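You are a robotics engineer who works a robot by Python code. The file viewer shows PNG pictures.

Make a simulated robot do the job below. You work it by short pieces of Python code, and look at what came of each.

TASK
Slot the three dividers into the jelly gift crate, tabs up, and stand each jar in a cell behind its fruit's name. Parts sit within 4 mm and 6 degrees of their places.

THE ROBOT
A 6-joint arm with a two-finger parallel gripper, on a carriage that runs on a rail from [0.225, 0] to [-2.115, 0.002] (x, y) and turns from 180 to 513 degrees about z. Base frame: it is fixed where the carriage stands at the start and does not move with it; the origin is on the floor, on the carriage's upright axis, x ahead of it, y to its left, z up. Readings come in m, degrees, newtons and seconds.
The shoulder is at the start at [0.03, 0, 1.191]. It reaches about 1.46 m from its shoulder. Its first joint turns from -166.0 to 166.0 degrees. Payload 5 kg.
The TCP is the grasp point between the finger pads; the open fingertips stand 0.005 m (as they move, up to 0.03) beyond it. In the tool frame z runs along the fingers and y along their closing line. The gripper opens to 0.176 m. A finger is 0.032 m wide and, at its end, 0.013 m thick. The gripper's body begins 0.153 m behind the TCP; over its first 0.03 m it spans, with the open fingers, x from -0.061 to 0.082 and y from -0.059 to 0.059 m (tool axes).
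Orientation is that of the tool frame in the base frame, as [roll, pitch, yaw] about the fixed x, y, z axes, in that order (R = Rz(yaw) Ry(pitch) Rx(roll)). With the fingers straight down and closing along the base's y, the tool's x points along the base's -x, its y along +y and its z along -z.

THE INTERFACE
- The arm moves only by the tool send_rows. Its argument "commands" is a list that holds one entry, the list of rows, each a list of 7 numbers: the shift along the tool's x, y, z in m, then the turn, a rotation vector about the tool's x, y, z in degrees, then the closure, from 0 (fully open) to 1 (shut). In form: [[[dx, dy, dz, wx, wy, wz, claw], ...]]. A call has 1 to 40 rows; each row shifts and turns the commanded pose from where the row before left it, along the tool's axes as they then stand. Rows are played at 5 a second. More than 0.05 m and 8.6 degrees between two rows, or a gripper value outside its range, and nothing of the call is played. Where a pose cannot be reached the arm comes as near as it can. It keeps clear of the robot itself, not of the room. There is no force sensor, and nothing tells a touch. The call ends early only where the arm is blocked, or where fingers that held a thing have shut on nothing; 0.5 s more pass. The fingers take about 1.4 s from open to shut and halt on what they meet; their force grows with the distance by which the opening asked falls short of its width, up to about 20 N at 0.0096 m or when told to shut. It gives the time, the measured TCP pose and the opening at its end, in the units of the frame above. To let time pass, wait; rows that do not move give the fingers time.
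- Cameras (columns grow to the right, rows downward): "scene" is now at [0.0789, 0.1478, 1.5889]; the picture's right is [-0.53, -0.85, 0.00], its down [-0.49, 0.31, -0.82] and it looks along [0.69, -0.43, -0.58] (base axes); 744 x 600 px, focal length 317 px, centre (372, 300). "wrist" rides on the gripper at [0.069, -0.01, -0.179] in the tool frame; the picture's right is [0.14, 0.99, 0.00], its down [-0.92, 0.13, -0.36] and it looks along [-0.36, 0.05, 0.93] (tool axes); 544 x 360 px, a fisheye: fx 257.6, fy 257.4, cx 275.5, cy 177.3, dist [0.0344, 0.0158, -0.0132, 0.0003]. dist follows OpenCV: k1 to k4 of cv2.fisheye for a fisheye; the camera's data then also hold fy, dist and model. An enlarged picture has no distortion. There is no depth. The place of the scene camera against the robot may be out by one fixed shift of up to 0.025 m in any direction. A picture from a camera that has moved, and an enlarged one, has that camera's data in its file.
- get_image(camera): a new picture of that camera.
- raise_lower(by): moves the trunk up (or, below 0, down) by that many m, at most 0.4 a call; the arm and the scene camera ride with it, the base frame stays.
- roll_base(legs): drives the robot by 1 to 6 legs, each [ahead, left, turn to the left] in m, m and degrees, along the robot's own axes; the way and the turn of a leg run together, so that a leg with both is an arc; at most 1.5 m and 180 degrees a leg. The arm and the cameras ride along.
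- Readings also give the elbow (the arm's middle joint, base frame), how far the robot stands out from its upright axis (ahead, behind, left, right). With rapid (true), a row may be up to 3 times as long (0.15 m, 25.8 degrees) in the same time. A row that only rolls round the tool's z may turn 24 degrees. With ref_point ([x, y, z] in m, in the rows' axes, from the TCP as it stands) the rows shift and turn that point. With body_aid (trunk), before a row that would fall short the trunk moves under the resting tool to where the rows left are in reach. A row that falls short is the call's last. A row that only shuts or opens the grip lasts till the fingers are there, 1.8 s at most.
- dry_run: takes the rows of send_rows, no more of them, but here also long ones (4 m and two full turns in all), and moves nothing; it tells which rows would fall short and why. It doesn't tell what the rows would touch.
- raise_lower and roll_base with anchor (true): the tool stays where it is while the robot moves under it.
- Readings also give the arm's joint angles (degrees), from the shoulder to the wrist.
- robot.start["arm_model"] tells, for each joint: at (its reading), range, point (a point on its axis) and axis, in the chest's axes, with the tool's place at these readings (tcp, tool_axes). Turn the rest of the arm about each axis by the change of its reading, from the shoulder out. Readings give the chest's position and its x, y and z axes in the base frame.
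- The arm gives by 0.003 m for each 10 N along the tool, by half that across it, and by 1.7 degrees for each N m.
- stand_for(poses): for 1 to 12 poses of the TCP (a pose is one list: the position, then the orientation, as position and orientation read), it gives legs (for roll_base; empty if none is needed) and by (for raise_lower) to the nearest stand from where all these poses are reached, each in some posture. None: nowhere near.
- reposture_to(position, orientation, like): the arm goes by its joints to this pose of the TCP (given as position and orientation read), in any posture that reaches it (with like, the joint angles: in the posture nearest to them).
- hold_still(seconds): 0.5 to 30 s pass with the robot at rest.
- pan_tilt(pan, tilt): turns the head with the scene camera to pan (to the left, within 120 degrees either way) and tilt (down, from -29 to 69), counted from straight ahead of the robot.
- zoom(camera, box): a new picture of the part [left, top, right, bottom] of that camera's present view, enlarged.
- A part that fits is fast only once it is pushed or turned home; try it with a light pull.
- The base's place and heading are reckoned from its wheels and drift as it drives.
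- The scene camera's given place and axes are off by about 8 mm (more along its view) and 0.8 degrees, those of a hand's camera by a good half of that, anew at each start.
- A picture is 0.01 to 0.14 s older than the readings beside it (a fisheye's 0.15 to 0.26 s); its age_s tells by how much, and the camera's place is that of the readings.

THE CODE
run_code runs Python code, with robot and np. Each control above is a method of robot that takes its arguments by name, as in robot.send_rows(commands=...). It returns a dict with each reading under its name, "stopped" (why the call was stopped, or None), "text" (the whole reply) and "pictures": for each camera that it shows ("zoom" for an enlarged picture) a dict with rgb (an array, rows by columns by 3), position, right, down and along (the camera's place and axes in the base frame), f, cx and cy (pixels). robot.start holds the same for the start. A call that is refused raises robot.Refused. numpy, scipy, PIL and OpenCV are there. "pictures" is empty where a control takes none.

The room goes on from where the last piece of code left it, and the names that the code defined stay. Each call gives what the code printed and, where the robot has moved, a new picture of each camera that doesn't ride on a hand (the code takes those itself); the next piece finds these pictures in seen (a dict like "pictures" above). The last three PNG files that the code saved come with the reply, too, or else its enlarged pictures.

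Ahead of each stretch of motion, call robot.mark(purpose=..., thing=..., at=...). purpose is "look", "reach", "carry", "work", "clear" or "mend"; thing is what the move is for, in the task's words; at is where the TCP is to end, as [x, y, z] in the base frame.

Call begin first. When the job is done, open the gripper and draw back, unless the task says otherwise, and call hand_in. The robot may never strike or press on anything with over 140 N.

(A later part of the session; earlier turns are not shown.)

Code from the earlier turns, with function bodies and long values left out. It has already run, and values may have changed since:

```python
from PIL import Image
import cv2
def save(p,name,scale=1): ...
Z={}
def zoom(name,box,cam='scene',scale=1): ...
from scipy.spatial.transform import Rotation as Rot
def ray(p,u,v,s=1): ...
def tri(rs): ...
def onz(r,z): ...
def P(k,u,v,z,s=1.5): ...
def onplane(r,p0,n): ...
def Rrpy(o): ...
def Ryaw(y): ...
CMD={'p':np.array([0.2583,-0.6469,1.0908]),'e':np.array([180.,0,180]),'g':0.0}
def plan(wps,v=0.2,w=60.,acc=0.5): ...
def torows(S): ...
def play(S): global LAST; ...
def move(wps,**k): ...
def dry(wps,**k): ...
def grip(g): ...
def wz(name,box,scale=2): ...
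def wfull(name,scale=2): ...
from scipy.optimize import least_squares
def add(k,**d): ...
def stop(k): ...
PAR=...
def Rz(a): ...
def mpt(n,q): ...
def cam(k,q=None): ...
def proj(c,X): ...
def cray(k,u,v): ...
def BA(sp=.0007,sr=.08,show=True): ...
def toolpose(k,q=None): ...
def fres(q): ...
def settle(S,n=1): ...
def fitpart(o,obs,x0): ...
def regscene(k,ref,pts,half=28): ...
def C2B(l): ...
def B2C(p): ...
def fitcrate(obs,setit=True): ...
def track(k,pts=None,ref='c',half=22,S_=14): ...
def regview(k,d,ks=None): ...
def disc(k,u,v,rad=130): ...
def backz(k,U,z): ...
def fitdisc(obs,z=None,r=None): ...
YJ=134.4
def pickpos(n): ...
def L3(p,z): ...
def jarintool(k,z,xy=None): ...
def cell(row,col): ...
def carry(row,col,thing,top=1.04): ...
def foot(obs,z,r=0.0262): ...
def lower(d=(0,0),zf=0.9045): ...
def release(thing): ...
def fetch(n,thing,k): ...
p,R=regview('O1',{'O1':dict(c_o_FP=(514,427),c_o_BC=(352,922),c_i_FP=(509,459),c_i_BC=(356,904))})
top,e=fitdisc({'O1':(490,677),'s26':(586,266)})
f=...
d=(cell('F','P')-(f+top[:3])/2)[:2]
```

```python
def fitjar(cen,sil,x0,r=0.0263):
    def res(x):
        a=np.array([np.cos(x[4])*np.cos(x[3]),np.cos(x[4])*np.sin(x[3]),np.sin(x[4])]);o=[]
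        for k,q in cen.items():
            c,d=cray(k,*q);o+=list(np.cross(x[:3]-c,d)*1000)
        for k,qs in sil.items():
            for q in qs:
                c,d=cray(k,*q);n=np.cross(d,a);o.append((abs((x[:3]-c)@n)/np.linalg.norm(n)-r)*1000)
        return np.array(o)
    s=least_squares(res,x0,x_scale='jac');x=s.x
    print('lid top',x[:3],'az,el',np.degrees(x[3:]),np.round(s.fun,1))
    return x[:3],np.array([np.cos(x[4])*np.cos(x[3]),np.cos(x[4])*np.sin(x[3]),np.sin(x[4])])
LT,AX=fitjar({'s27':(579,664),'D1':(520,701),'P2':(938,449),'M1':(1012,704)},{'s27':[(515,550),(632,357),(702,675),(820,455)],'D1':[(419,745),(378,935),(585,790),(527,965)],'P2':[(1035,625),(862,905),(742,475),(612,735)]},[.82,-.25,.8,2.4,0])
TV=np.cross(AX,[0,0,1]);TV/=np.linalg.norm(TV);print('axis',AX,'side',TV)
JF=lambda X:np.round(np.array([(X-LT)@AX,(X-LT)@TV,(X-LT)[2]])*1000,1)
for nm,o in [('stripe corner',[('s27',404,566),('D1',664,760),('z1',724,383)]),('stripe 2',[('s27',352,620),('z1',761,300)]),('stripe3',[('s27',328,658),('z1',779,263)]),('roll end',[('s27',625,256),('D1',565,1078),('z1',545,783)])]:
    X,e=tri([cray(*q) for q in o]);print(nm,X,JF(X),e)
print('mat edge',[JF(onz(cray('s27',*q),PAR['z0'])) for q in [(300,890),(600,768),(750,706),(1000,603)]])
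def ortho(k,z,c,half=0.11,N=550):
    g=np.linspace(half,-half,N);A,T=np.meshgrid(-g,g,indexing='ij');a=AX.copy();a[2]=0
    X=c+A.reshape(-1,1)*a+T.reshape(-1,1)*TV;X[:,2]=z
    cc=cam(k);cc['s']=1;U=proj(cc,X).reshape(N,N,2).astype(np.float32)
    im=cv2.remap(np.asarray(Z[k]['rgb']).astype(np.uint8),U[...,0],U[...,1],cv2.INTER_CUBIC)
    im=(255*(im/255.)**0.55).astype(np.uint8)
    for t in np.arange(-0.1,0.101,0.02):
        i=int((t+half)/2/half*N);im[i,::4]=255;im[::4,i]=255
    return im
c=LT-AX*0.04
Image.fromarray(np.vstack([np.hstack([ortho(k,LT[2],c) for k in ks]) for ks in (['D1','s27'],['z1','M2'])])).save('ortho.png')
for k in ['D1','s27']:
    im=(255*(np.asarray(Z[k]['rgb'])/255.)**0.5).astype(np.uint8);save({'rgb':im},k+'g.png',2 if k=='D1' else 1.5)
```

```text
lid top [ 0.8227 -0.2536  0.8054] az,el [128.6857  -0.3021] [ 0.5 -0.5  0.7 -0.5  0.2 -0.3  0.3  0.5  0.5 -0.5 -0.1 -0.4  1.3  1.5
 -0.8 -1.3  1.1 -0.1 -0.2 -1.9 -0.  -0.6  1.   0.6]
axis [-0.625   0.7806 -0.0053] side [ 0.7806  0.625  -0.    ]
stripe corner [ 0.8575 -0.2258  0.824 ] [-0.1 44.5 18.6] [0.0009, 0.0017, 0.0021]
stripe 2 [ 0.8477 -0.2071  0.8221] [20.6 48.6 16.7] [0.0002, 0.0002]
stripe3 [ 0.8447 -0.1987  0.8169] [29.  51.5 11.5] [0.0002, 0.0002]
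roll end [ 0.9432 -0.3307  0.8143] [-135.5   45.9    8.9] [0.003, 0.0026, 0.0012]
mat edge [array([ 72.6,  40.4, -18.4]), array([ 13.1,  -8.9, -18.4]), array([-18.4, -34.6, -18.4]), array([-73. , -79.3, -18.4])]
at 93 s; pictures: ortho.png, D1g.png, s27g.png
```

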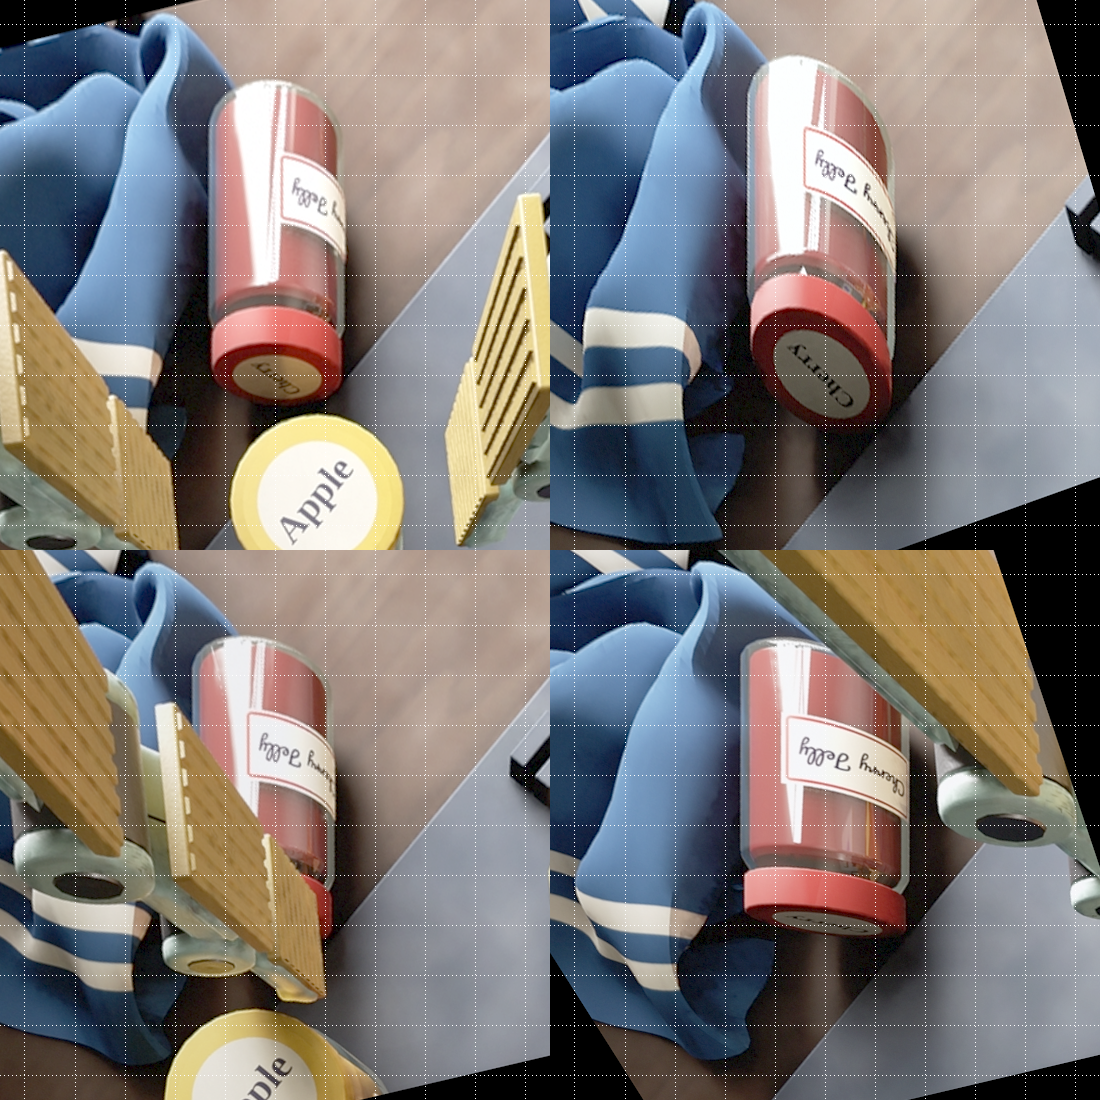

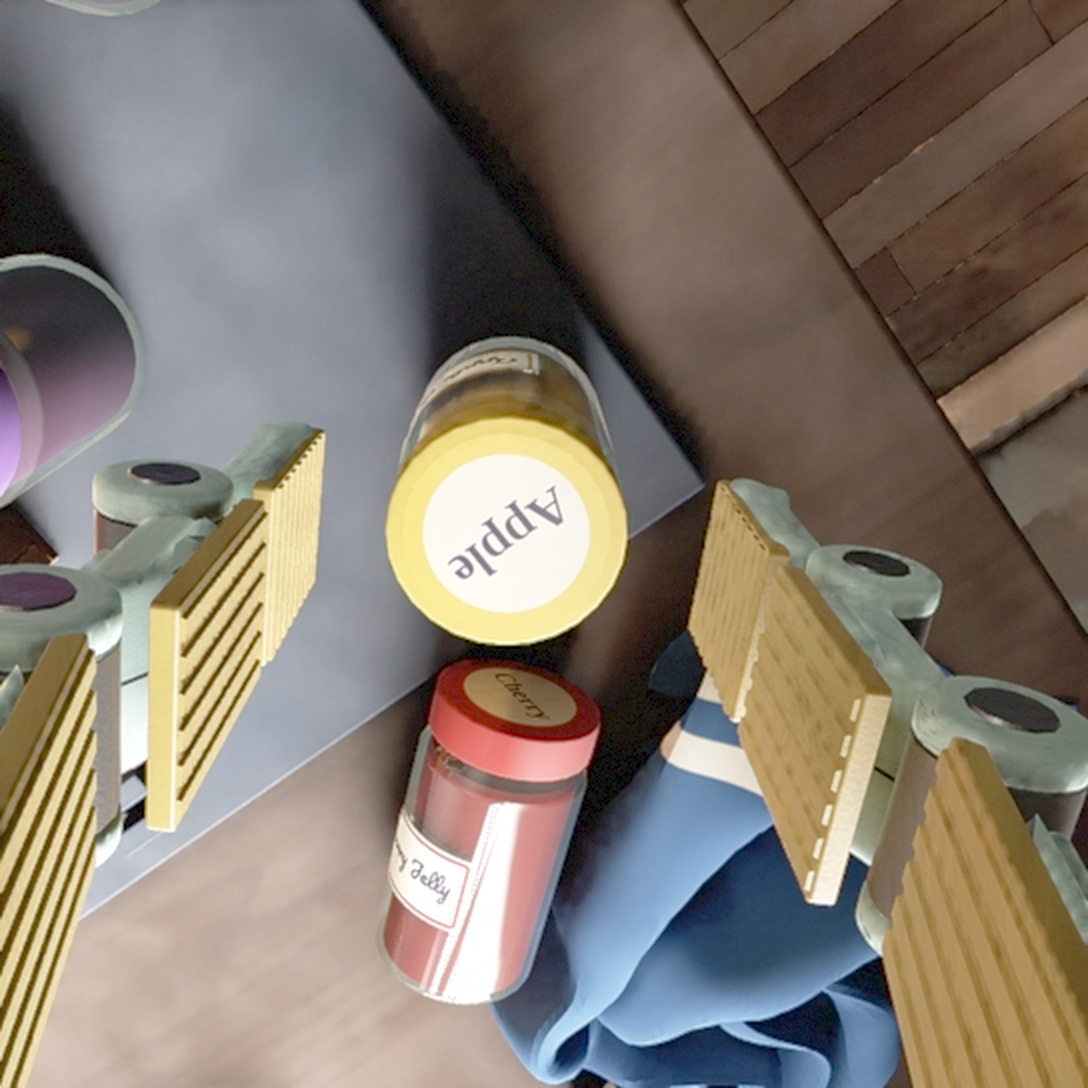

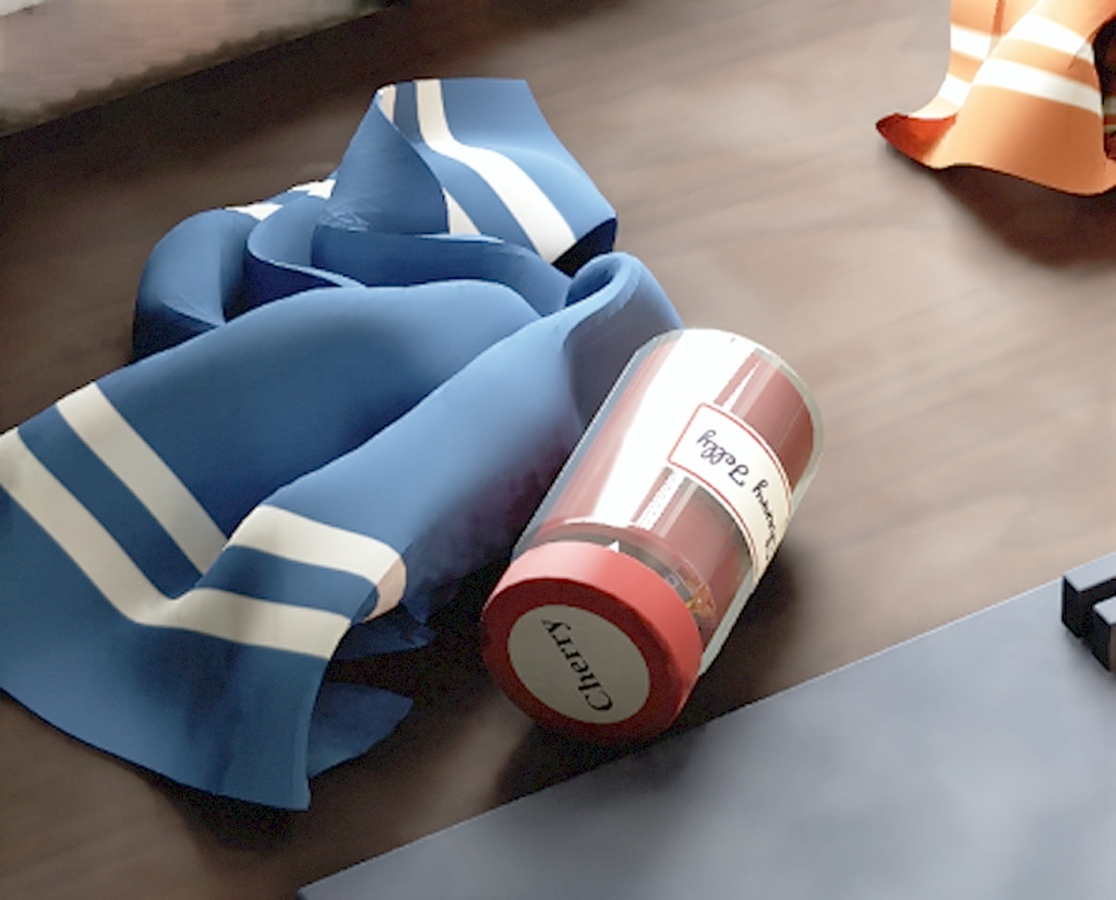

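```python
AM=robot.start['arm_model']
def fk(q):
    R=np.eye(3);t=np.zeros(3)
    for i in range(7):
        ax=np.array(AM['axis'][i])
        if not ax.any(): continue
        Ri=Rot.from_rotvec(ax/np.linalg.norm(ax)*(q[i]-AM['at'][i]),degrees=True).as_matrix();p=np.array(AM['point'][i])
        t=t+R@(p-Ri@p);R=R@Ri
    return R@AM['tcp']+t+[0,0,1.191],R@np.array(AM['tool_axes']).T
def ikpath(S,q0):
    out=[];q=np.array(q0,float)
    for s in S:
        Rt=Rrpy(s[3:6])
        def res(x):
            p,R=fk(x);return np.r_[(p-s[:3])*1000,Rot.from_matrix(R.T@Rt).as_rotvec(degrees=True)*5,x[2]]
        q=least_squares(res,q).x;out.append(q)
    return np.array(out)
AH=np.r_[AX[:2],0];AH/=np.linalg.norm(AH);YA=float(np.degrees(np.arctan2(AH[1],AH[0])));PHI=40.
def gp(s0,t0,z0): return LT+AH*s0+TV*t0+[0,0,z0]-0.0305*Rrpy([180,PHI,YA])[:,2]
G=gp(-0.026,-0.002,-0.004);PRE=gp(0.04,-0.002,0.0);print(G,PRE)
W1=[dict(p=L3(CMD['p'],0.975),r=0.03,v=0.12),dict(p=[0.66,-0.28,0.965],e=[180,12,132],r=0.04,v=0.15),dict(p=PRE+[0,0,0.06]+AH*0.02,e=[180,PHI,YA],g=0.635,r=0.03,v=0.12),dict(p=PRE,v=0.06)]
W2=[dict(p=G,v=0.03),dict(p=G+[0,0,0.08],r=.03,v=.08),dict(p=[0.76,-0.26,0.93],e=[180,-50,YJ],r=.015,v=.1),dict(p=[0.76,-0.26,0.882],v=.05)]
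S=plan(W1+W2);print(np.c_[S[:,:3]*1000,S[:,4],ikpath(S,LAST['joint angles'])].round(0))
dry(W1+W2[:1])
```

```text
[ 0.8251 -0.2599  0.8248] [ 0.7839 -0.2083  0.8288]
[[ 605. -374.  915.    0.   33.   40.    0.  116.   -0.   24.   13.]
 [ 605. -374.  938.    0.   33.   38.   -0.  116.   -0.   26.   13.]
 [ 607. -370.  962.    0.   33.   36.    0.  115.   -0.   28.   13.]
 [ 619. -350.  972.    3.   30.   35.   -0.  117.   -2.   25.   18.]
 [ 634. -324.  970.    6.   27.   34.    0.  120.   -6.   20.   25.]
 [ 649. -300.  966.   10.   24.   34.    0.  122.  -14.   16.   37.]
 [ 665. -279.  959.   13.   21.   34.   -0.  123.  -31.   12.   57.]
 [ 682. -263.  950.   18.   18.   35.   -0.  125.  -62.   10.   92.]
 [ 698. -250.  939.   22.   15.   37.    0.  126.  -94.   12.  126.]
 [ 715. -237.  928.   26.   12.   39.    0.  127. -111.   16.  147.]
 [ 731. -224.  916.   30.    9.   41.   -0.  127. -119.   22.  158.]
 [ 747. -212.  905.   34.    6.   43.    0.  127. -122.   27.  164.]
 [ 762. -201.  893.   38.    4.   45.    0.  126. -124.   32.  169.]
 [ 772. -198.  878.   39.    3.   47.   -0.  126. -125.   35.  171.]
 [ 776. -199.  865.   40.    3.   49.    0.  125. -126.   36.  172.]
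 [ 779. -202.  853.   40.    3.   50.    0.  125. -127.   37.  173.]
 [ 781. -205.  842.   40.    3.   51.   -0.  124. -128.   37.  174.]
 [ 783. -208.  831.   40.    4.   52.   -0.  123. -128.   37.  175.]
 [ 786. -212.  829.   40.    4.   53.   -0.  123. -129.   37.  175.]
 [ 790. -216.  828.   40.    4.   53.   -0.  122. -129.   37.  174.]
 [ 794. -221.  828.   40.    5.   53.    0.  122. -129.   37.  174.]
 [ 798. -225.  827.   40.    5.   53.    0.  121. -129.   36.  173.]
 [ 801. -230.  827.   40.    6.   53.   -0.  121. -129.   36.  173.]
 [ 805. -235.  827.   40.    6.   53.   -0.  120. -128.   36.  172.]
 [ 809. -239.  826.   40.    6.   53.   -0.  120. -128.   35.  172.]
 [ 812. -244.  826.   40.    7.   53.   -0.  119. -128.   35.  171.]
 [ 816. -248.  826.   40.    7.   54.    0.  119. -128.   35.  171.]
 [ 820. -253.  825.   40.    7.   54.   -0.  118. -128.   34.  170.]
 [ 823. -258.  825.   40.    8.   54.    0.  118. -128.   34.  169.]
 [ 825. -260.  830.   40.    8.   53.   -0.  117. -128.   34.  169.]
 [ 825. -260.  846.   40.    8.   52.   -0.  118. -126.   33.  167.]
 [ 825. -260.  862.   40.    8.   51.    0.  118. -125.   32.  165.]
 [ 825. -260.  877.   40.    8.   49.    0.  118. -123.   32.  163.]
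 [ 822. -260.  893.   35.    9.   47.   -0.  117. -116.   25.  154.]
 [ 816. -260.  903.   28.   12.   45.   -0.  114.  -92.   17.  128.]
 [ 810. -260.  908.   20.   14.   44.   -0.  110.  -50.   15.   84.]
 [ 805. -260.  912.   12.   16.   44.   -0.  106.  -19.   21.   50.]
 [ 799. -260.  915.    4.   18.   45.    0.  101.   -4.   30.   35.]
 [ 793. -260.  917.   -4.   20.   47.    0.   96.    3.   40.   27.]
 [ 788. -260.  919.  -12.   21.   50.   -0.   90.    7.   51.   22.]
 [ 782. -260.  921.  -20.   22.   53.   -0.   85.    9.   61.   19.]
 [ 776. -260.  924.  -27.   24.   56.    0.   79.   11.   71.   17.]
 [ 771. -260.  926.  -35.   25.   60.   -0.   73.   13.   81.   16.]
 [ 765. -260.  926.  -43.   25.   64.    0.   67.   14.   91.   16.]
 [ 760. -260.  918.  -50.   26.   68.   -0.   62.   15.   98.   15.]
 [ 760. -260.  908.  -50.   26.   68.   -0.   61.   15.   98.   15.]
 [ 760. -260.  898.  -50.   26.   69.    0.   61.   15.   98.   15.]
 [ 760. -260.  888.  -50.   26.   70.   -0.   61.   15.   97.   15.]
 [ 760. -260.  882.  -50.   26.   70.   -0.   61.   15.   97.   15.]]
30 every row is in reach
at 93 s; pictures: scene
```

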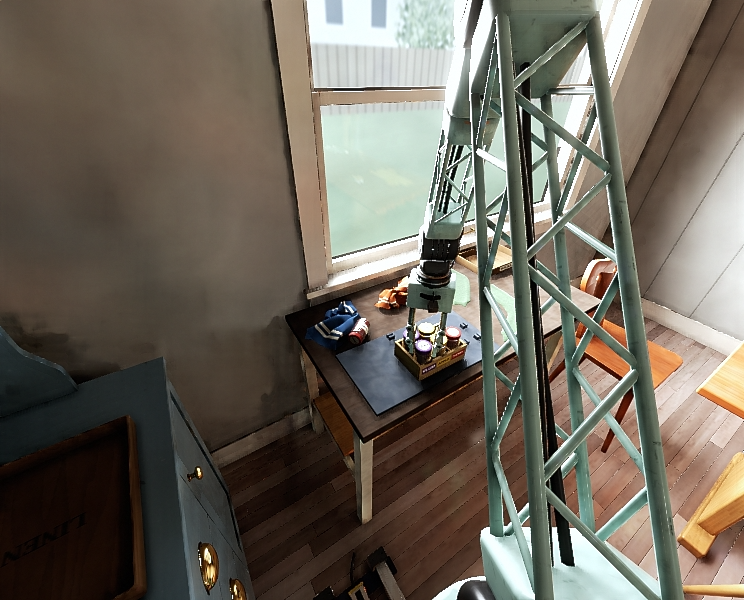

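```python
PHI=32.
G=gp(-0.023,-0.002,-0.006);PRE=gp(0.036,-0.002,-0.002);print(G,PRE)
W1=[dict(p=L3(CMD['p'],0.975),r=0.03,v=0.12),dict(p=[0.69,-0.27,0.965],e=[180,7,132],r=0.03,v=0.16),dict(p=PRE+[0,0,0.075]+AH*0.012,e=[180,PHI,YA],g=0.635,r=0.025,v=0.065),dict(p=PRE,v=0.06)]
W2=[dict(p=G,v=0.03),dict(p=G+[0,0,0.08],r=.03,v=.08),dict(p=[0.755,-0.235,0.925],e=[180,PHI-90,120],r=.015,v=.1),dict(p=[0.755,-0.235,0.88],v=.05)]
S=plan(W1+W2);print(np.c_[S[:,:3]*1000,S[:,4],ikpath(S,LAST['joint angles'])].round(0))
dry(W1+W2[:1])
```

```text
[ 0.8254 -0.2602  0.8253] [ 0.7885 -0.2141  0.8293]
[[ 605. -374.  915.    0.   33.   40.    0.  116.   -0.   24.   13.]
 [ 605. -374.  939.    0.   33.   38.   -0.  116.   -0.   26.   13.]
 [ 607. -370.  963.    0.   33.   36.   -0.  115.   -0.   28.   13.]
 [ 624. -350.  973.    2.   30.   35.   -0.  116.   -1.   28.   17.]
 [ 644. -326.  970.    3.   27.   35.    0.  116.   -2.   26.   21.]
 [ 664. -302.  968.    5.   25.   36.    0.  116.   -5.   24.   27.]
 [ 683. -279.  965.    7.   22.   36.   -0.  117.   -8.   22.   34.]
 [ 698. -265.  958.   10.   19.   36.   -0.  117.  -15.   18.   43.]
 [ 710. -256.  952.   12.   18.   37.    0.  118.  -24.   16.   54.]
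 [ 719. -249.  946.   15.   16.   37.    0.  119.  -37.   14.   68.]
 [ 728. -243.  939.   18.   15.   38.   -0.  120.  -52.   12.   85.]
 [ 737. -236.  933.   20.   13.   39.    0.  120.  -69.   13.  104.]
 [ 747. -229.  927.   23.   12.   40.    0.  121.  -84.   14.  120.]
 [ 756. -223.  921.   25.   10.   41.    0.  121.  -95.   16.  133.]
 [ 765. -216.  915.   28.    9.   42.    0.  122. -103.   19.  142.]
 [ 773. -211.  907.   30.    7.   43.    0.  122. -108.   21.  149.]
 [ 779. -208.  897.   31.    6.   44.    0.  121. -112.   23.  154.]
 [ 783. -207.  885.   32.    6.   45.    0.  121. -114.   24.  157.]
 [ 784. -209.  873.   32.    6.   47.   -0.  121. -116.   25.  159.]
 [ 785. -210.  862.   32.    6.   48.    0.  121. -118.   25.  160.]
 [ 786. -212.  850.   32.    7.   49.    0.  120. -119.   25.  162.]
 [ 788. -213.  838.   32.    7.   50.    0.  120. -121.   26.  164.]
 [ 789. -215.  829.   32.    7.   51.    0.  120. -122.   26.  165.]
 [ 793. -219.  829.   32.    7.   51.    0.  119. -122.   26.  164.]
 [ 796. -224.  828.   32.    7.   51.    0.  119. -121.   25.  163.]
 [ 800. -229.  828.   32.    8.   51.    0.  118. -121.   25.  162.]
 [ 804. -233.  828.   32.    8.   51.    0.  118. -121.   25.  162.]
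 [ 808. -238.  827.   32.    9.   51.   -0.  117. -120.   25.  161.]
 [ 811. -243.  827.   32.    9.   52.   -0.  116. -120.   24.  160.]
 [ 815. -247.  826.   32.    9.   52.    0.  116. -119.   24.  159.]
 [ 819. -252.  826.   32.   10.   52.    0.  115. -119.   24.  158.]
 [ 822. -256.  826.   32.   10.   52.    0.  115. -118.   24.  157.]
 [ 825. -260.  827.   32.   10.   52.   -0.  114. -118.   23.  157.]
 [ 825. -260.  841.   32.   10.   51.   -0.  114. -116.   23.  154.]
 [ 825. -260.  857.   32.   10.   49.   -0.  115. -113.   22.  151.]
 [ 825. -260.  873.   32.   10.   48.    0.  115. -110.   22.  148.]
 [ 824. -260.  889.   30.   11.   46.   -0.  114. -100.   19.  138.]
 [ 818. -257.  901.   22.   13.   45.    0.  110.  -63.   16.   99.]
 [ 811. -255.  907.   14.   15.   45.    0.  106.  -27.   20.   63.]
 [ 805. -253.  910.    6.   17.   46.   -0.  102.   -8.   28.   44.]
 [ 799. -251.  913.   -2.   18.   47.   -0.   97.    2.   37.   35.]
 [ 793. -249.  914.   -9.   20.   49.   -0.   93.    7.   46.   29.]
 [ 787. -246.  916.  -17.   22.   51.    0.   88.   12.   56.   26.]
 [ 781. -244.  918.  -25.   24.   54.   -0.   83.   15.   65.   24.]
 [ 774. -242.  920.  -33.   25.   57.    0.   79.   18.   74.   23.]
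 [ 768. -240.  921.  -41.   27.   60.   -0.   74.   20.   82.   22.]
 [ 762. -238.  922.  -49.   28.   64.    0.   70.   23.   90.   22.]
 [ 756. -235.  917.  -57.   29.   68.   -0.   66.   26.   98.   22.]
 [ 755. -235.  906.  -58.   29.   69.    0.   65.   26.   98.   22.]
 [ 755. -235.  896.  -58.   29.   70.   -0.   65.   26.   98.   22.]
 [ 755. -235.  887.  -58.   29.   70.    0.   65.   26.   98.   21.]
 [ 755. -235.  880.  -58.   29.   71.    0.   65.   26.   98.   21.]]
33 every row is in reach
at 93 s; pictures: scene
```

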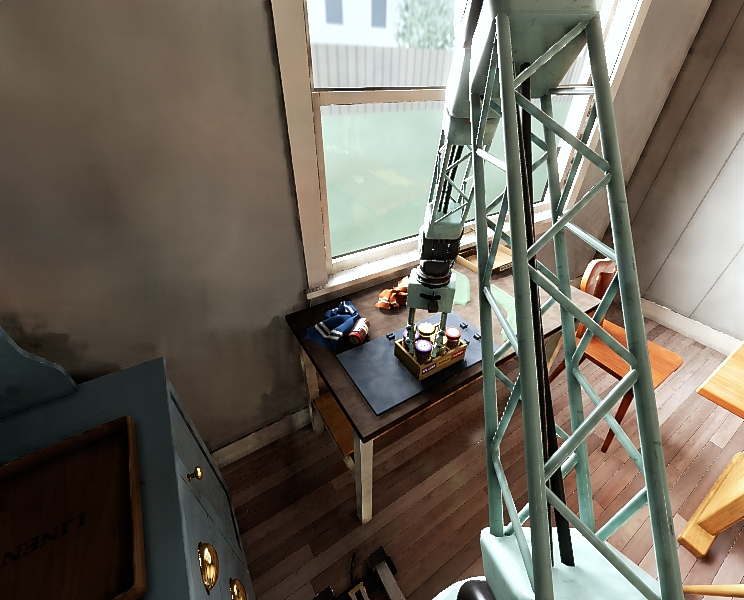

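```python
release('plum jar')
robot.mark(purpose='mend',thing='fallen cherry jar',at=[float(v) for v in G])
W1[-1]=dict(p=PRE+[0,0,0.028]+AH*0.004,v=0.06)
play(settle(plan(W1)))
wz('Q1',[170,60,410,280])
zoom('s29',[316,300,390,360],scale=1.5)
for k in ['Q1','s29']:
    im=(255*(np.asarray(Z[k]['rgb'])/255.)**0.6).astype(np.uint8);save({'rgb':im},k+'.png',2 if k=='Q1' else 1.5)
p,R=toolpose('Q1');print(p,Rot.from_matrix(R).as_euler('xyz',degrees=True),JF(p+R[:,2]*.0305))
```

```text
rows 1 cmd [ 0.6046 -0.3735  0.9045] [180.    0.  134.4] 0.61 | meas [0.6034, -0.3722, 0.905] [180.0, 0.0, 134.5] w 0.0688 d(mm) [-1.2  1.3  0.5] stopped None t 93.7 j [33.0, 40.8, 0.0, 116.2, 0.2, 22.9, 12.3]
rows 22 cmd [ 0.786  -0.211   0.8573] [180.      32.     128.6857] 0.635 | meas [0.7861, -0.2111, 0.8552] [-179.9, 32.0, 128.7] w 0.066 d(mm) [ 0.1 -0.1 -2.1] stopped None t 98.3 j [6.4, 48.1, 0.0, 120.6, -118.2, 25.2, 160.7]
[ 0.7863 -0.2102  0.8557] [-179.9043   31.8532  128.684 ] [40.4 -1.3 24.4]
at 98 s; pictures: scene, Q1.png, s29.png
```

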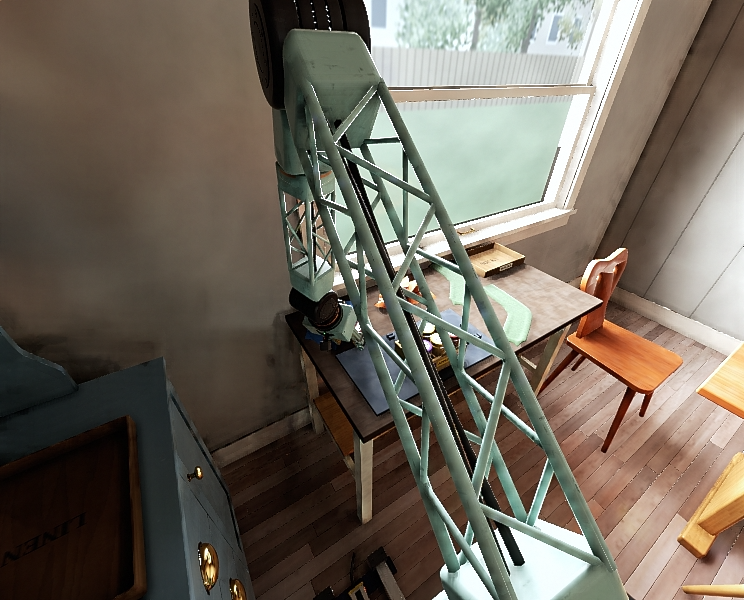

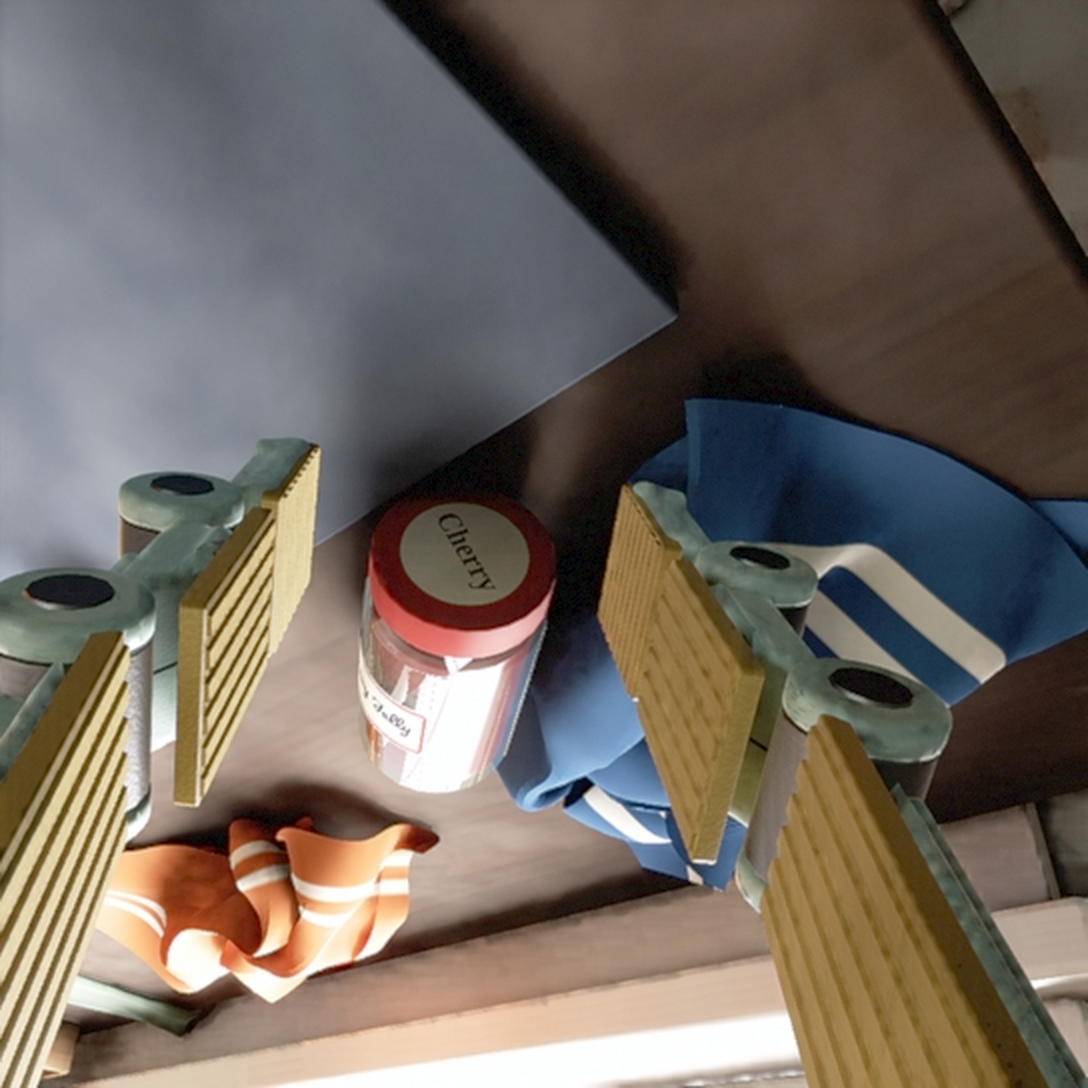

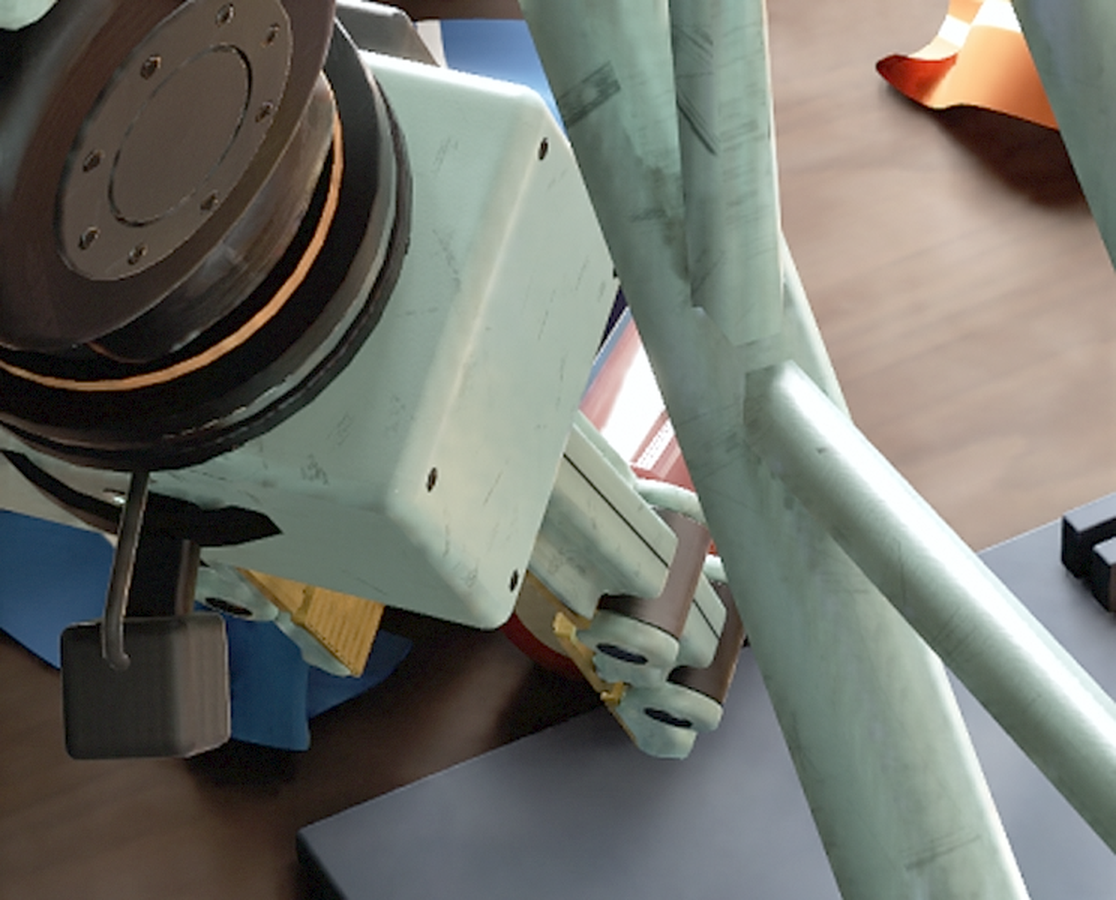

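```python
c=cam('Q1');print(proj(c,LT),'seen (464,554)',JF(onplane(cray('Q1',464,554),LT,AX)))
fitjar({'Q1':(464,554),'s27':(579,664),'D1':(520,701),'P2':(938,449),'M1':(1012,704)},{'Q1':[(364,620),(359,720),(547,628),(503,755)],'s27':[(515,550),(632,357),(702,675),(820,455)],'D1':[(419,745),(378,935),(585,790),(527,965)],'P2':[(1035,625),(862,905),(742,475),(612,735)]},[.82,-.25,.8,2.4,0])
for nm,o in [('cloth corner',[('s27',308,808),('Q1',686,400),('z1',757,150)]),('mat corner',[('s27',300,890),('Q1',678,317),('D1',706,485)]),('stripe bend',[('s27',168,626),('Q1',873,545)])]:
    X,e=tri([cray(*q) for q in o]);print(nm,X,JF(X),e)
print('flap',JF(onz(cray('s27',412,703),0.781)),JF(onz(cray('s27',432,630),0.785)),JF(onz(cray('Q1',632,478),0.781)))
X,e=tri([cray('s29',360,677),cray('Q1',623,485)]);print('finger corner',JF(X),e,JF(p+R@[.0157,.033,.0305]),proj(cam('s29'),p+R@[.0157,.033,.0305]))
```

```text
[[459.6781 559.8312]] seen (464,554) [ 0.   1.  -2.2]
lid top [ 0.8236 -0.2534  0.8042] az,el [128.4745  -0.5787] [ 0.8  0.5  0.2 -0.1 -0.8  0.3 -1.   0.5 -0.6  0.4  0.3  0.5 -0.4 -0.2
 -0.4 -0.7 -0.9  1.  -0.6  1.2  1.5 -0.6 -1.2  1.7  0.2 -0.6 -2.2  0.3
 -0.4  0.9  0.5]
cloth corner [ 0.8305 -0.1844  0.7874] [ 49.3  49.3 -18. ] [0.0006, 0.001, 0.0005]
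mat corner [ 0.8068 -0.1709  0.7888] [ 74.6  39.3 -16.6] [0.0004, 0.0007, 0.0007]
stripe bend [ 0.8938 -0.1758  0.7983] [ 16.4 104.1  -7.1] [0.0039, 0.0039]
flap [  2.   44.  -24.4] [-19.3  47.8 -20.4] [ 14.6  44.2 -24.4]
finger corner [55.4 31.3 17. ] [0.0004, 0.0004] [53.8 31.7 16.1] [[361.4137 673.0302]]
at 98 s; pictures: none, as the robot has not moved
```

```python
pn,Rn=toolpose('n1',PAR)
X,e=tri([cray('s2',287,354),cray('n2',846,699)]);Xt=Rn.T@(X-pn);print('knuckle cap in tool',Xt,'from pad face',Xt[1]-.0211,e)
for q in [(929,730),(760,712),(845,680)]: print(Rn.T@(onplane(cray('n2',*q),X-Rn[:,0]*.002,Rn[:,0])-pn)-Xt)
print('finger back at tip',Rn.T@(onplane(cray('n4',955,330),pn+Rn[:,0]*.014,Rn[:,0])-pn)-[0,.0211,0])
# side profile from the scene picture s19 (left finger, rib in the mid plane)
pc,Rc=toolpose('C1')
for q,xx in [((618,405),.015),((622,350),.015),((606,355),.006),((603,330),.006),((640,422),.016),((618,300),.02),((585,295),.018)]: print(q,Rc.T@(onplane(cray('s19',*q),pc+Rc[:,0]*xx,Rc[:,0])-pc)-[0,.0267,0])
im=(255*(np.asarray(Z['M2']['rgb'])/255.)**0.55).astype(np.uint8);save({'rgb':im},'M2g.png',2)
# far edge of the far stripe, in s27 and D1
e1=[(264,505),(320,520),(370,537),(398,553),(406,572),(402,595)]
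e2=np.array([(800,797),(762,793),(720,780),(680,767),(664,758)],float)
e2=np.vstack([np.linspace(e2[i],e2[i+1],30) for i in range(4)])
for q in e1:
    b=min((tri([cray('s27',*q),cray('D1',*w)]) for w in e2),key=lambda t:t[1][0]);print(q,JF(b[0]),b[1])
```

```text
knuckle cap in tool [ 0.0175  0.0393 -0.0136] from pad face 0.01815081133167669 [0.0002, 0.0002]
[-0.002   0.0108 -0.0017]
[-0.002 -0.011 -0.003]
[-0.002   0.0035  0.0151]
finger back at tip [0.014  0.0144 0.0317]
(618, 405) [0.015  0.0124 0.0276]
(622, 350) [0.015  0.0139 0.0061]
(606, 355) [0.006  0.0179 0.0166]
(603, 330) [0.006  0.02   0.0071]
(640, 422) [0.016  0.0053 0.0319]
(618, 300) [ 0.02    0.0176 -0.0166]
(585, 295) [ 0.018   0.0271 -0.0149]
(264, 505) [ 2.1 78.9 28. ] [0.0, 0.0]
(320, 520) [ 0.7 65.3 26.2] [0.0, 0.0]
(370, 537) [ 1.8 52.2 25.7] [0.0001, 0.0001]
(398, 553) [ 1.2 45.4 22.3] [0.0, 0.0]
(406, 572) [-2.9 45.7 12.8] [0.0, 0.0]
(402, 595) [-12.4  51.8  -4.4] [0.0, 0.0]
at 98 s; pictures: M2g.png
```

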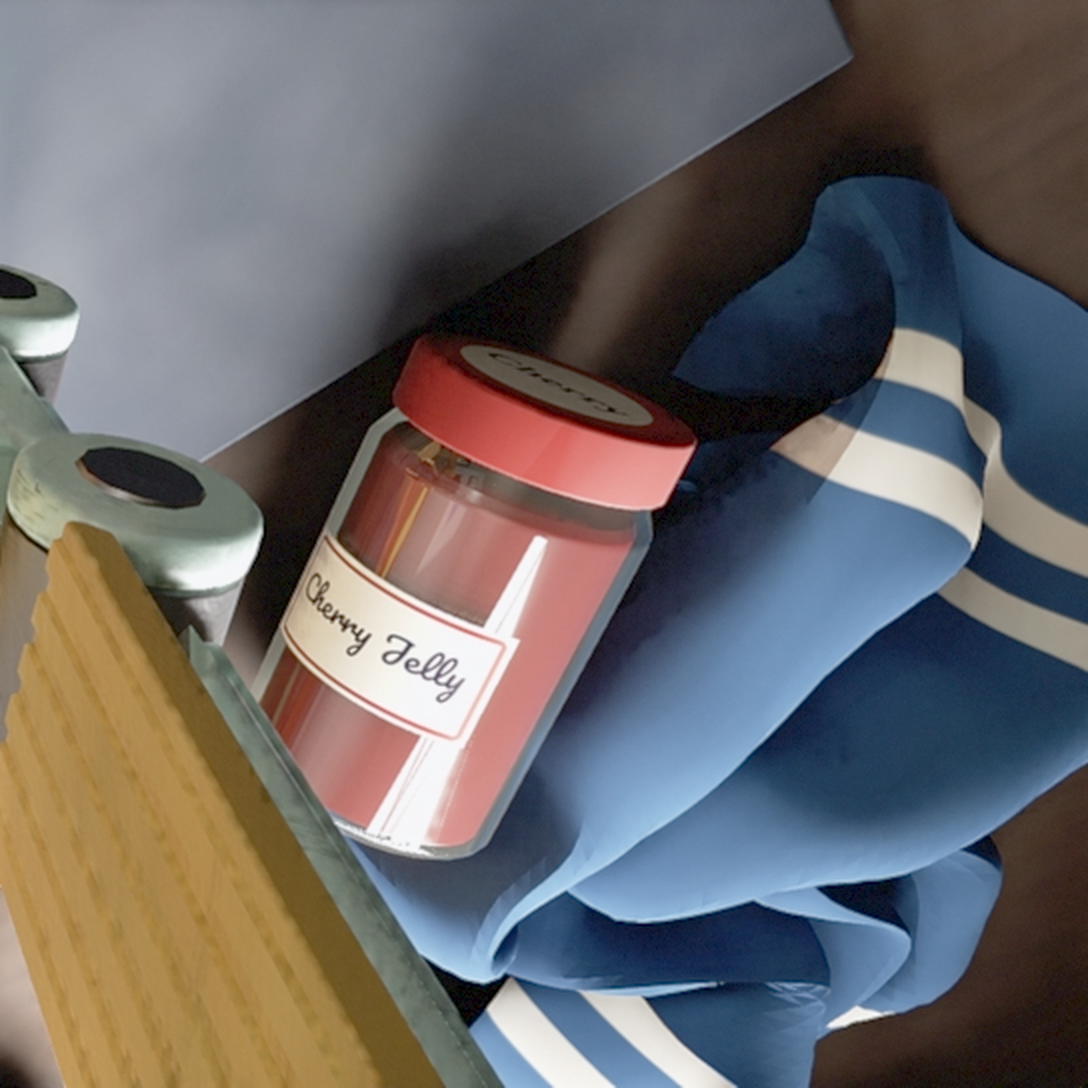

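```python
PHI=27.
def eul(R):
    e=Rot.from_matrix(R).as_euler('xyz',degrees=True);e[0]%=360;return e
Rroll=Rot.from_rotvec(-5*AH,degrees=True).as_matrix()
RG=Rroll@Rrpy([180,PHI,YA]);EG=eul(RG)
LT2=LT.copy();LT2[2]=0.8044
def gp(s0,t0,z0): return LT2+Rroll@(AH*s0+TV*t0+[0,0,z0])-0.0305*RG[:,2]+[0,0,0.0007]
G=gp(-0.0205,-0.0025,-0.003);print(EG,G)
robot.mark(purpose='mend',thing='fallen cherry jar',at=[float(v) for v in G])
play(settle(plan([dict(p=gp(0.026,-0.0025,-0.001),e=EG,r=0.01,v=0.04),dict(p=G,v=0.03)])))
def wzg(k,box):
    wz(k,box);im=(255*(np.asarray(Z[k]['rgb'])/255.)**0.65).astype(np.uint8);save({'rgb':im},k+'.png',2)
wzg('R1',[170,60,410,280])
p,R=toolpose('R1');print(p,eul(R),JF(p+R[:,2]*.0305))
print('lid centre expected',proj(cam('R1'),LT2),'cloth corner expected',proj(cam('R1'),np.array([0.8305,-0.1844,0.7874])),'mat corner',proj(cam('R1'),np.array([0.8068,-0.1709,0.7888])))
zoom('s30',[316,300,390,360],scale=1.5)
```

```text
[174.3921  26.889  126.1429] [ 0.8233 -0.2617  0.829 ]
rows 13 cmd [ 0.8233 -0.2617  0.829 ] [174.3921  26.889  126.1429] 0.635 | meas [0.8246, -0.2598, 0.8283] [174.4, 26.8, 126.4] w 0.066 d(mm) [ 1.3  1.9 -0.7] stopped None t 101.0 j [13.2, 50.8, 0.0, 114.1, -126.3, 15.7, 163.7]
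[ 0.8251 -0.2593  0.8288] [174.3355  26.7829 126.2382] [-19.7   0.8  -3.7]
lid centre expected [[471.0645 476.684 ]] cloth corner expected [[762.3388 238.9936]] mat corner [[756.5774  98.9155]]
at 101 s; pictures: scene, R1.png, s30.png
```

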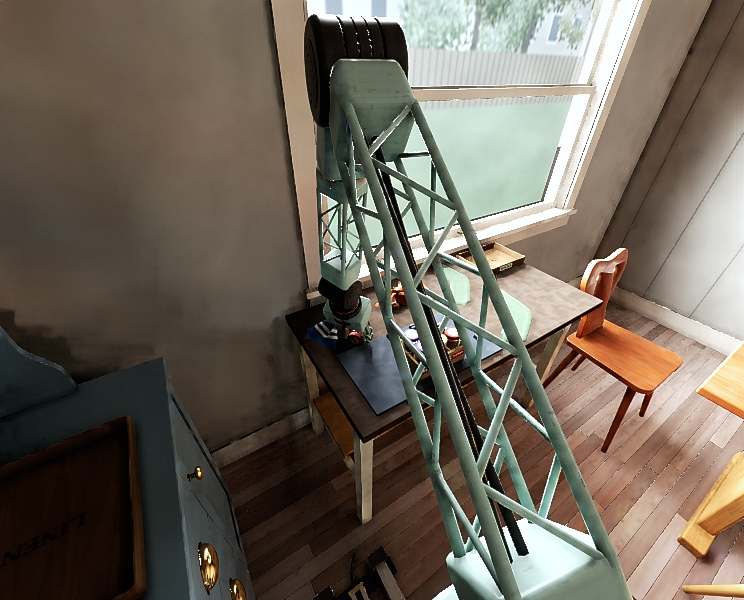

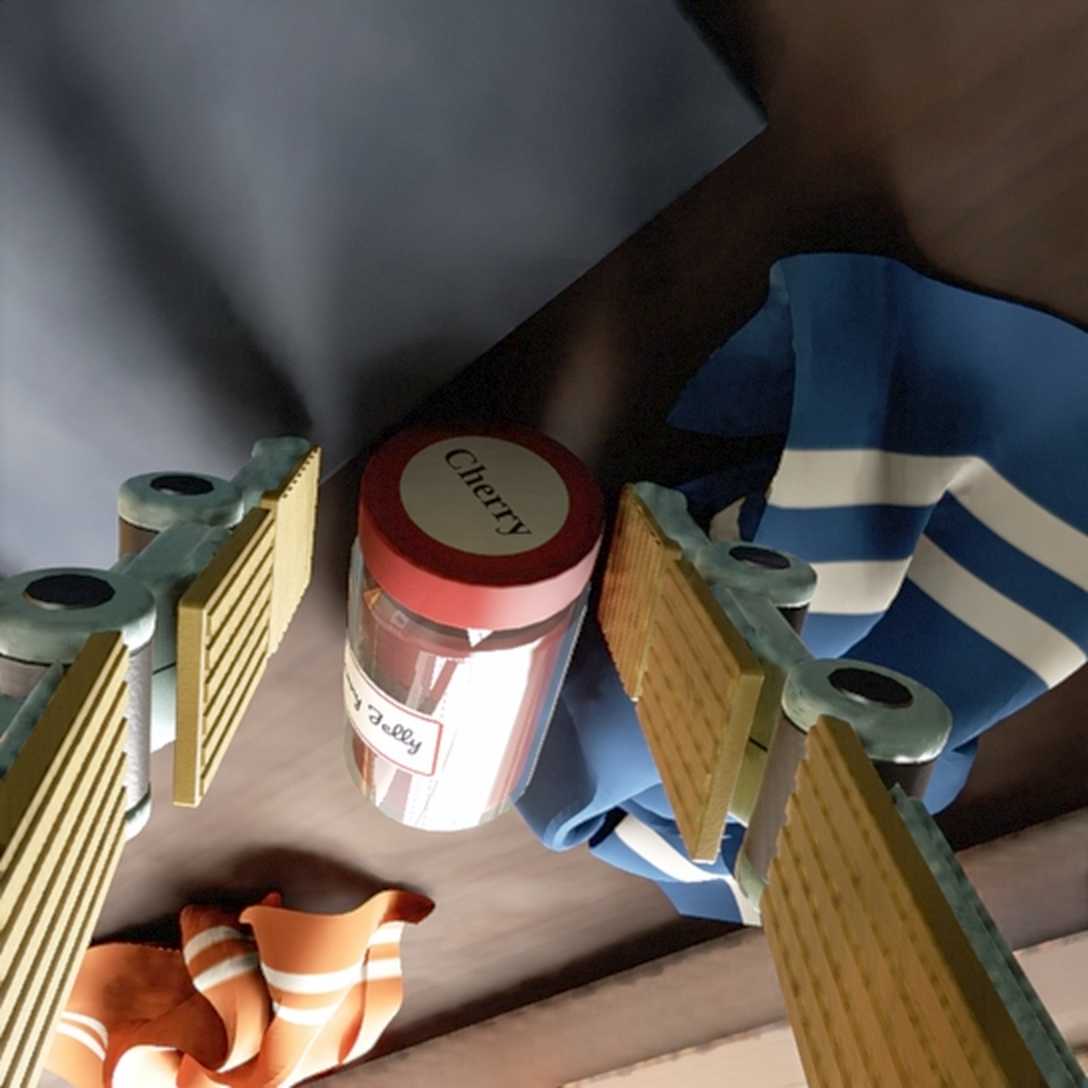

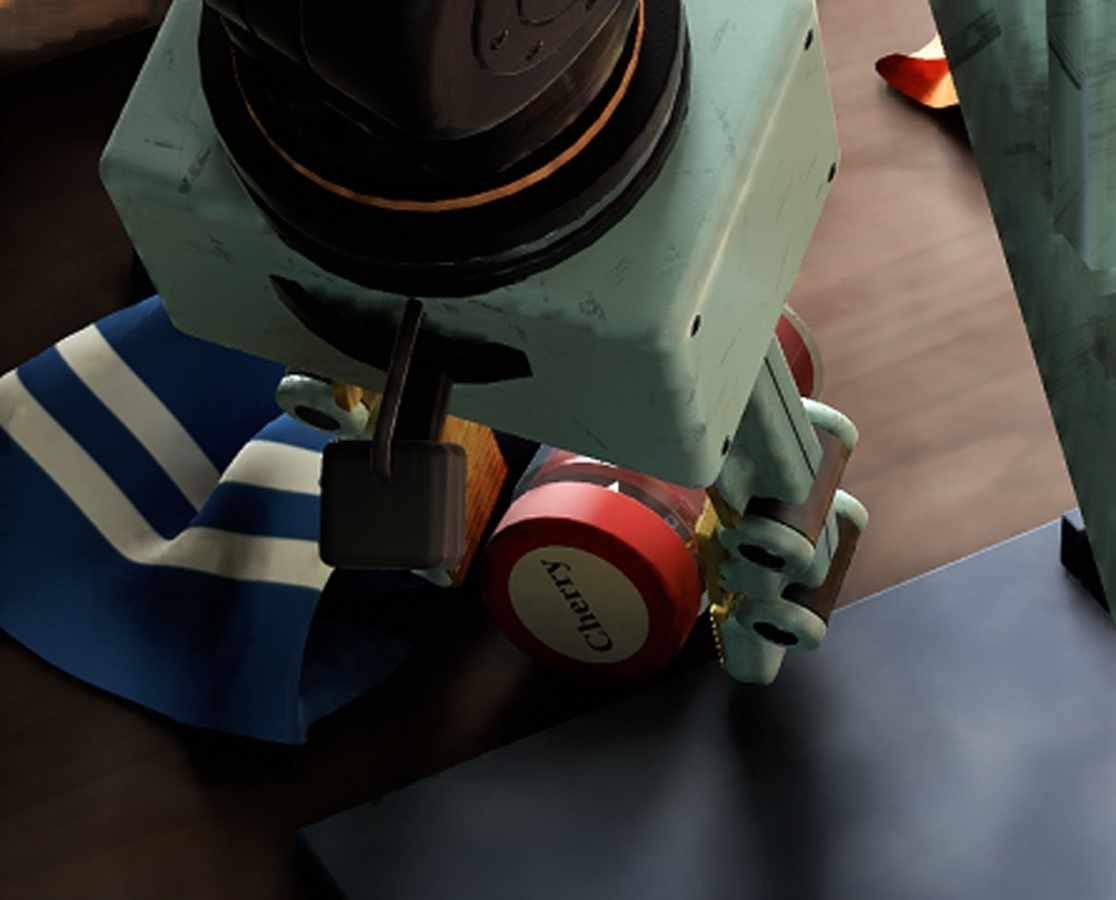

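```python
PAR.update(X10=0.8068,X11=-0.1709,X12=0.7888,X20=0.8236,X21=-0.2534,X22=0.8042)
X3=tri([cray('s27',876,126),cray('Q1',439,838),cray('z1',334,950)]);print(X3)
PAR.update(X30=X3[0][0],X31=X3[0][1],X32=X3[0][2])
q=dict(PAR);names=[f'vRp{i}' for i in range(3)]
def res(x):
    q.update(zip(names,x));p,R=toolpose('R1',q)
    return np.r_[(proj(cam('R1',q),np.array([mpt(f'X_{i}_',q) for i in (1,2,3)]))-[(768,123),(484,495),(436,905)]).ravel(),(proj(cam('s30'),np.array([p+R@[.0157,.033,.0305],p+R@[.0157,-.033,.0305]]))-[(461,586),(721,668)]).ravel()]
s=least_squares(res,[0,0,0],x_scale='jac');print(s.x,s.fun.round(1));PAR.update(zip(names,s.x));p,R=toolpose('R1',PAR)
LT3=np.array([0.8236,-0.2534,0.8042])
print('tip centre rel lid',JF(p+R[:,2]*.0305)-JF(LT3),'tcp-cmd',p-CMD['p'],'lid in tool',R.T@(LT3-p),'low corner z',(p+R@[.016,-.046,.0305])[2])
```

```text
(array([ 0.995 , -0.4442,  0.7783]), [0.002, 0.002, 0.0008])
[-0.0035  0.001  -0.0006] [-4.4 -3.2 -0.9 -4.1  0.6 -6.9  2.2  6.5  2.3  7.3]
tip centre rel lid [-16.4  -2.1  -3.1] tcp-cmd [-0.0016  0.0034 -0.0008] lid in tool [0.0133 0.0024 0.0205] low corner z 0.7898274537539652
at 101 s; pictures: none, as the robot has not moved
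```

```python
robot.mark(purpose='mend',thing='fallen cherry jar',at=[0.755,-0.235,0.88])
G2=CMD['p']-AH*0.004
move([dict(p=G2,v=0.02)])
r=grip(1.0)
if 0.049<r['grip_width']<0.056:
    play(settle(plan([dict(p=G2+[0,0,0.02]-TV*0.001,r=0.005,v=0.035),dict(p=G2+[0,0,0.05]-TV*0.008,v=0.05)])))
    wzg('T1',[170,60,410,280])
    zoom('s31',[316,290,400,360],scale=1.5)
```

```text
rows 2 cmd [ 0.8258 -0.2648  0.829 ] [174.3921  26.889  126.1429] 0.635 | meas [0.827, -0.2632, 0.8291] [174.4, 26.9, 126.4] w 0.066 d(mm) [1.2 1.6 0.1] stopped None t 101.8 j [13.3, 50.9, 0.0, 113.7, -125.8, 15.5, 163.1]
rows 1 cmd [ 0.8258 -0.2648  0.829 ] [174.3921  26.889  126.1429] 1.0 | meas [0.8281, -0.2639, 0.8294] [174.0, 27.2, 126.2] w 0.0527 d(mm) [2.3 0.9 0.4] stopped None t 102.8 j [13.4, 50.9, 0.0, 113.8, -127.5, 15.7, 164.7]
rows 8 cmd [ 0.8195 -0.2698  0.879 ] [174.3921  26.889  126.1429] 1.0 | meas [0.8198, -0.2686, 0.8776] [174.2, 27.0, 126.3] w 0.0527 d(mm) [ 0.3  1.2 -1.4] stopped None t 104.9 j [14.0, 46.5, 0.0, 114.9, -116.8, 13.6, 153.1]
at 105 s; pictures: scene, T1.png, s31.png
```

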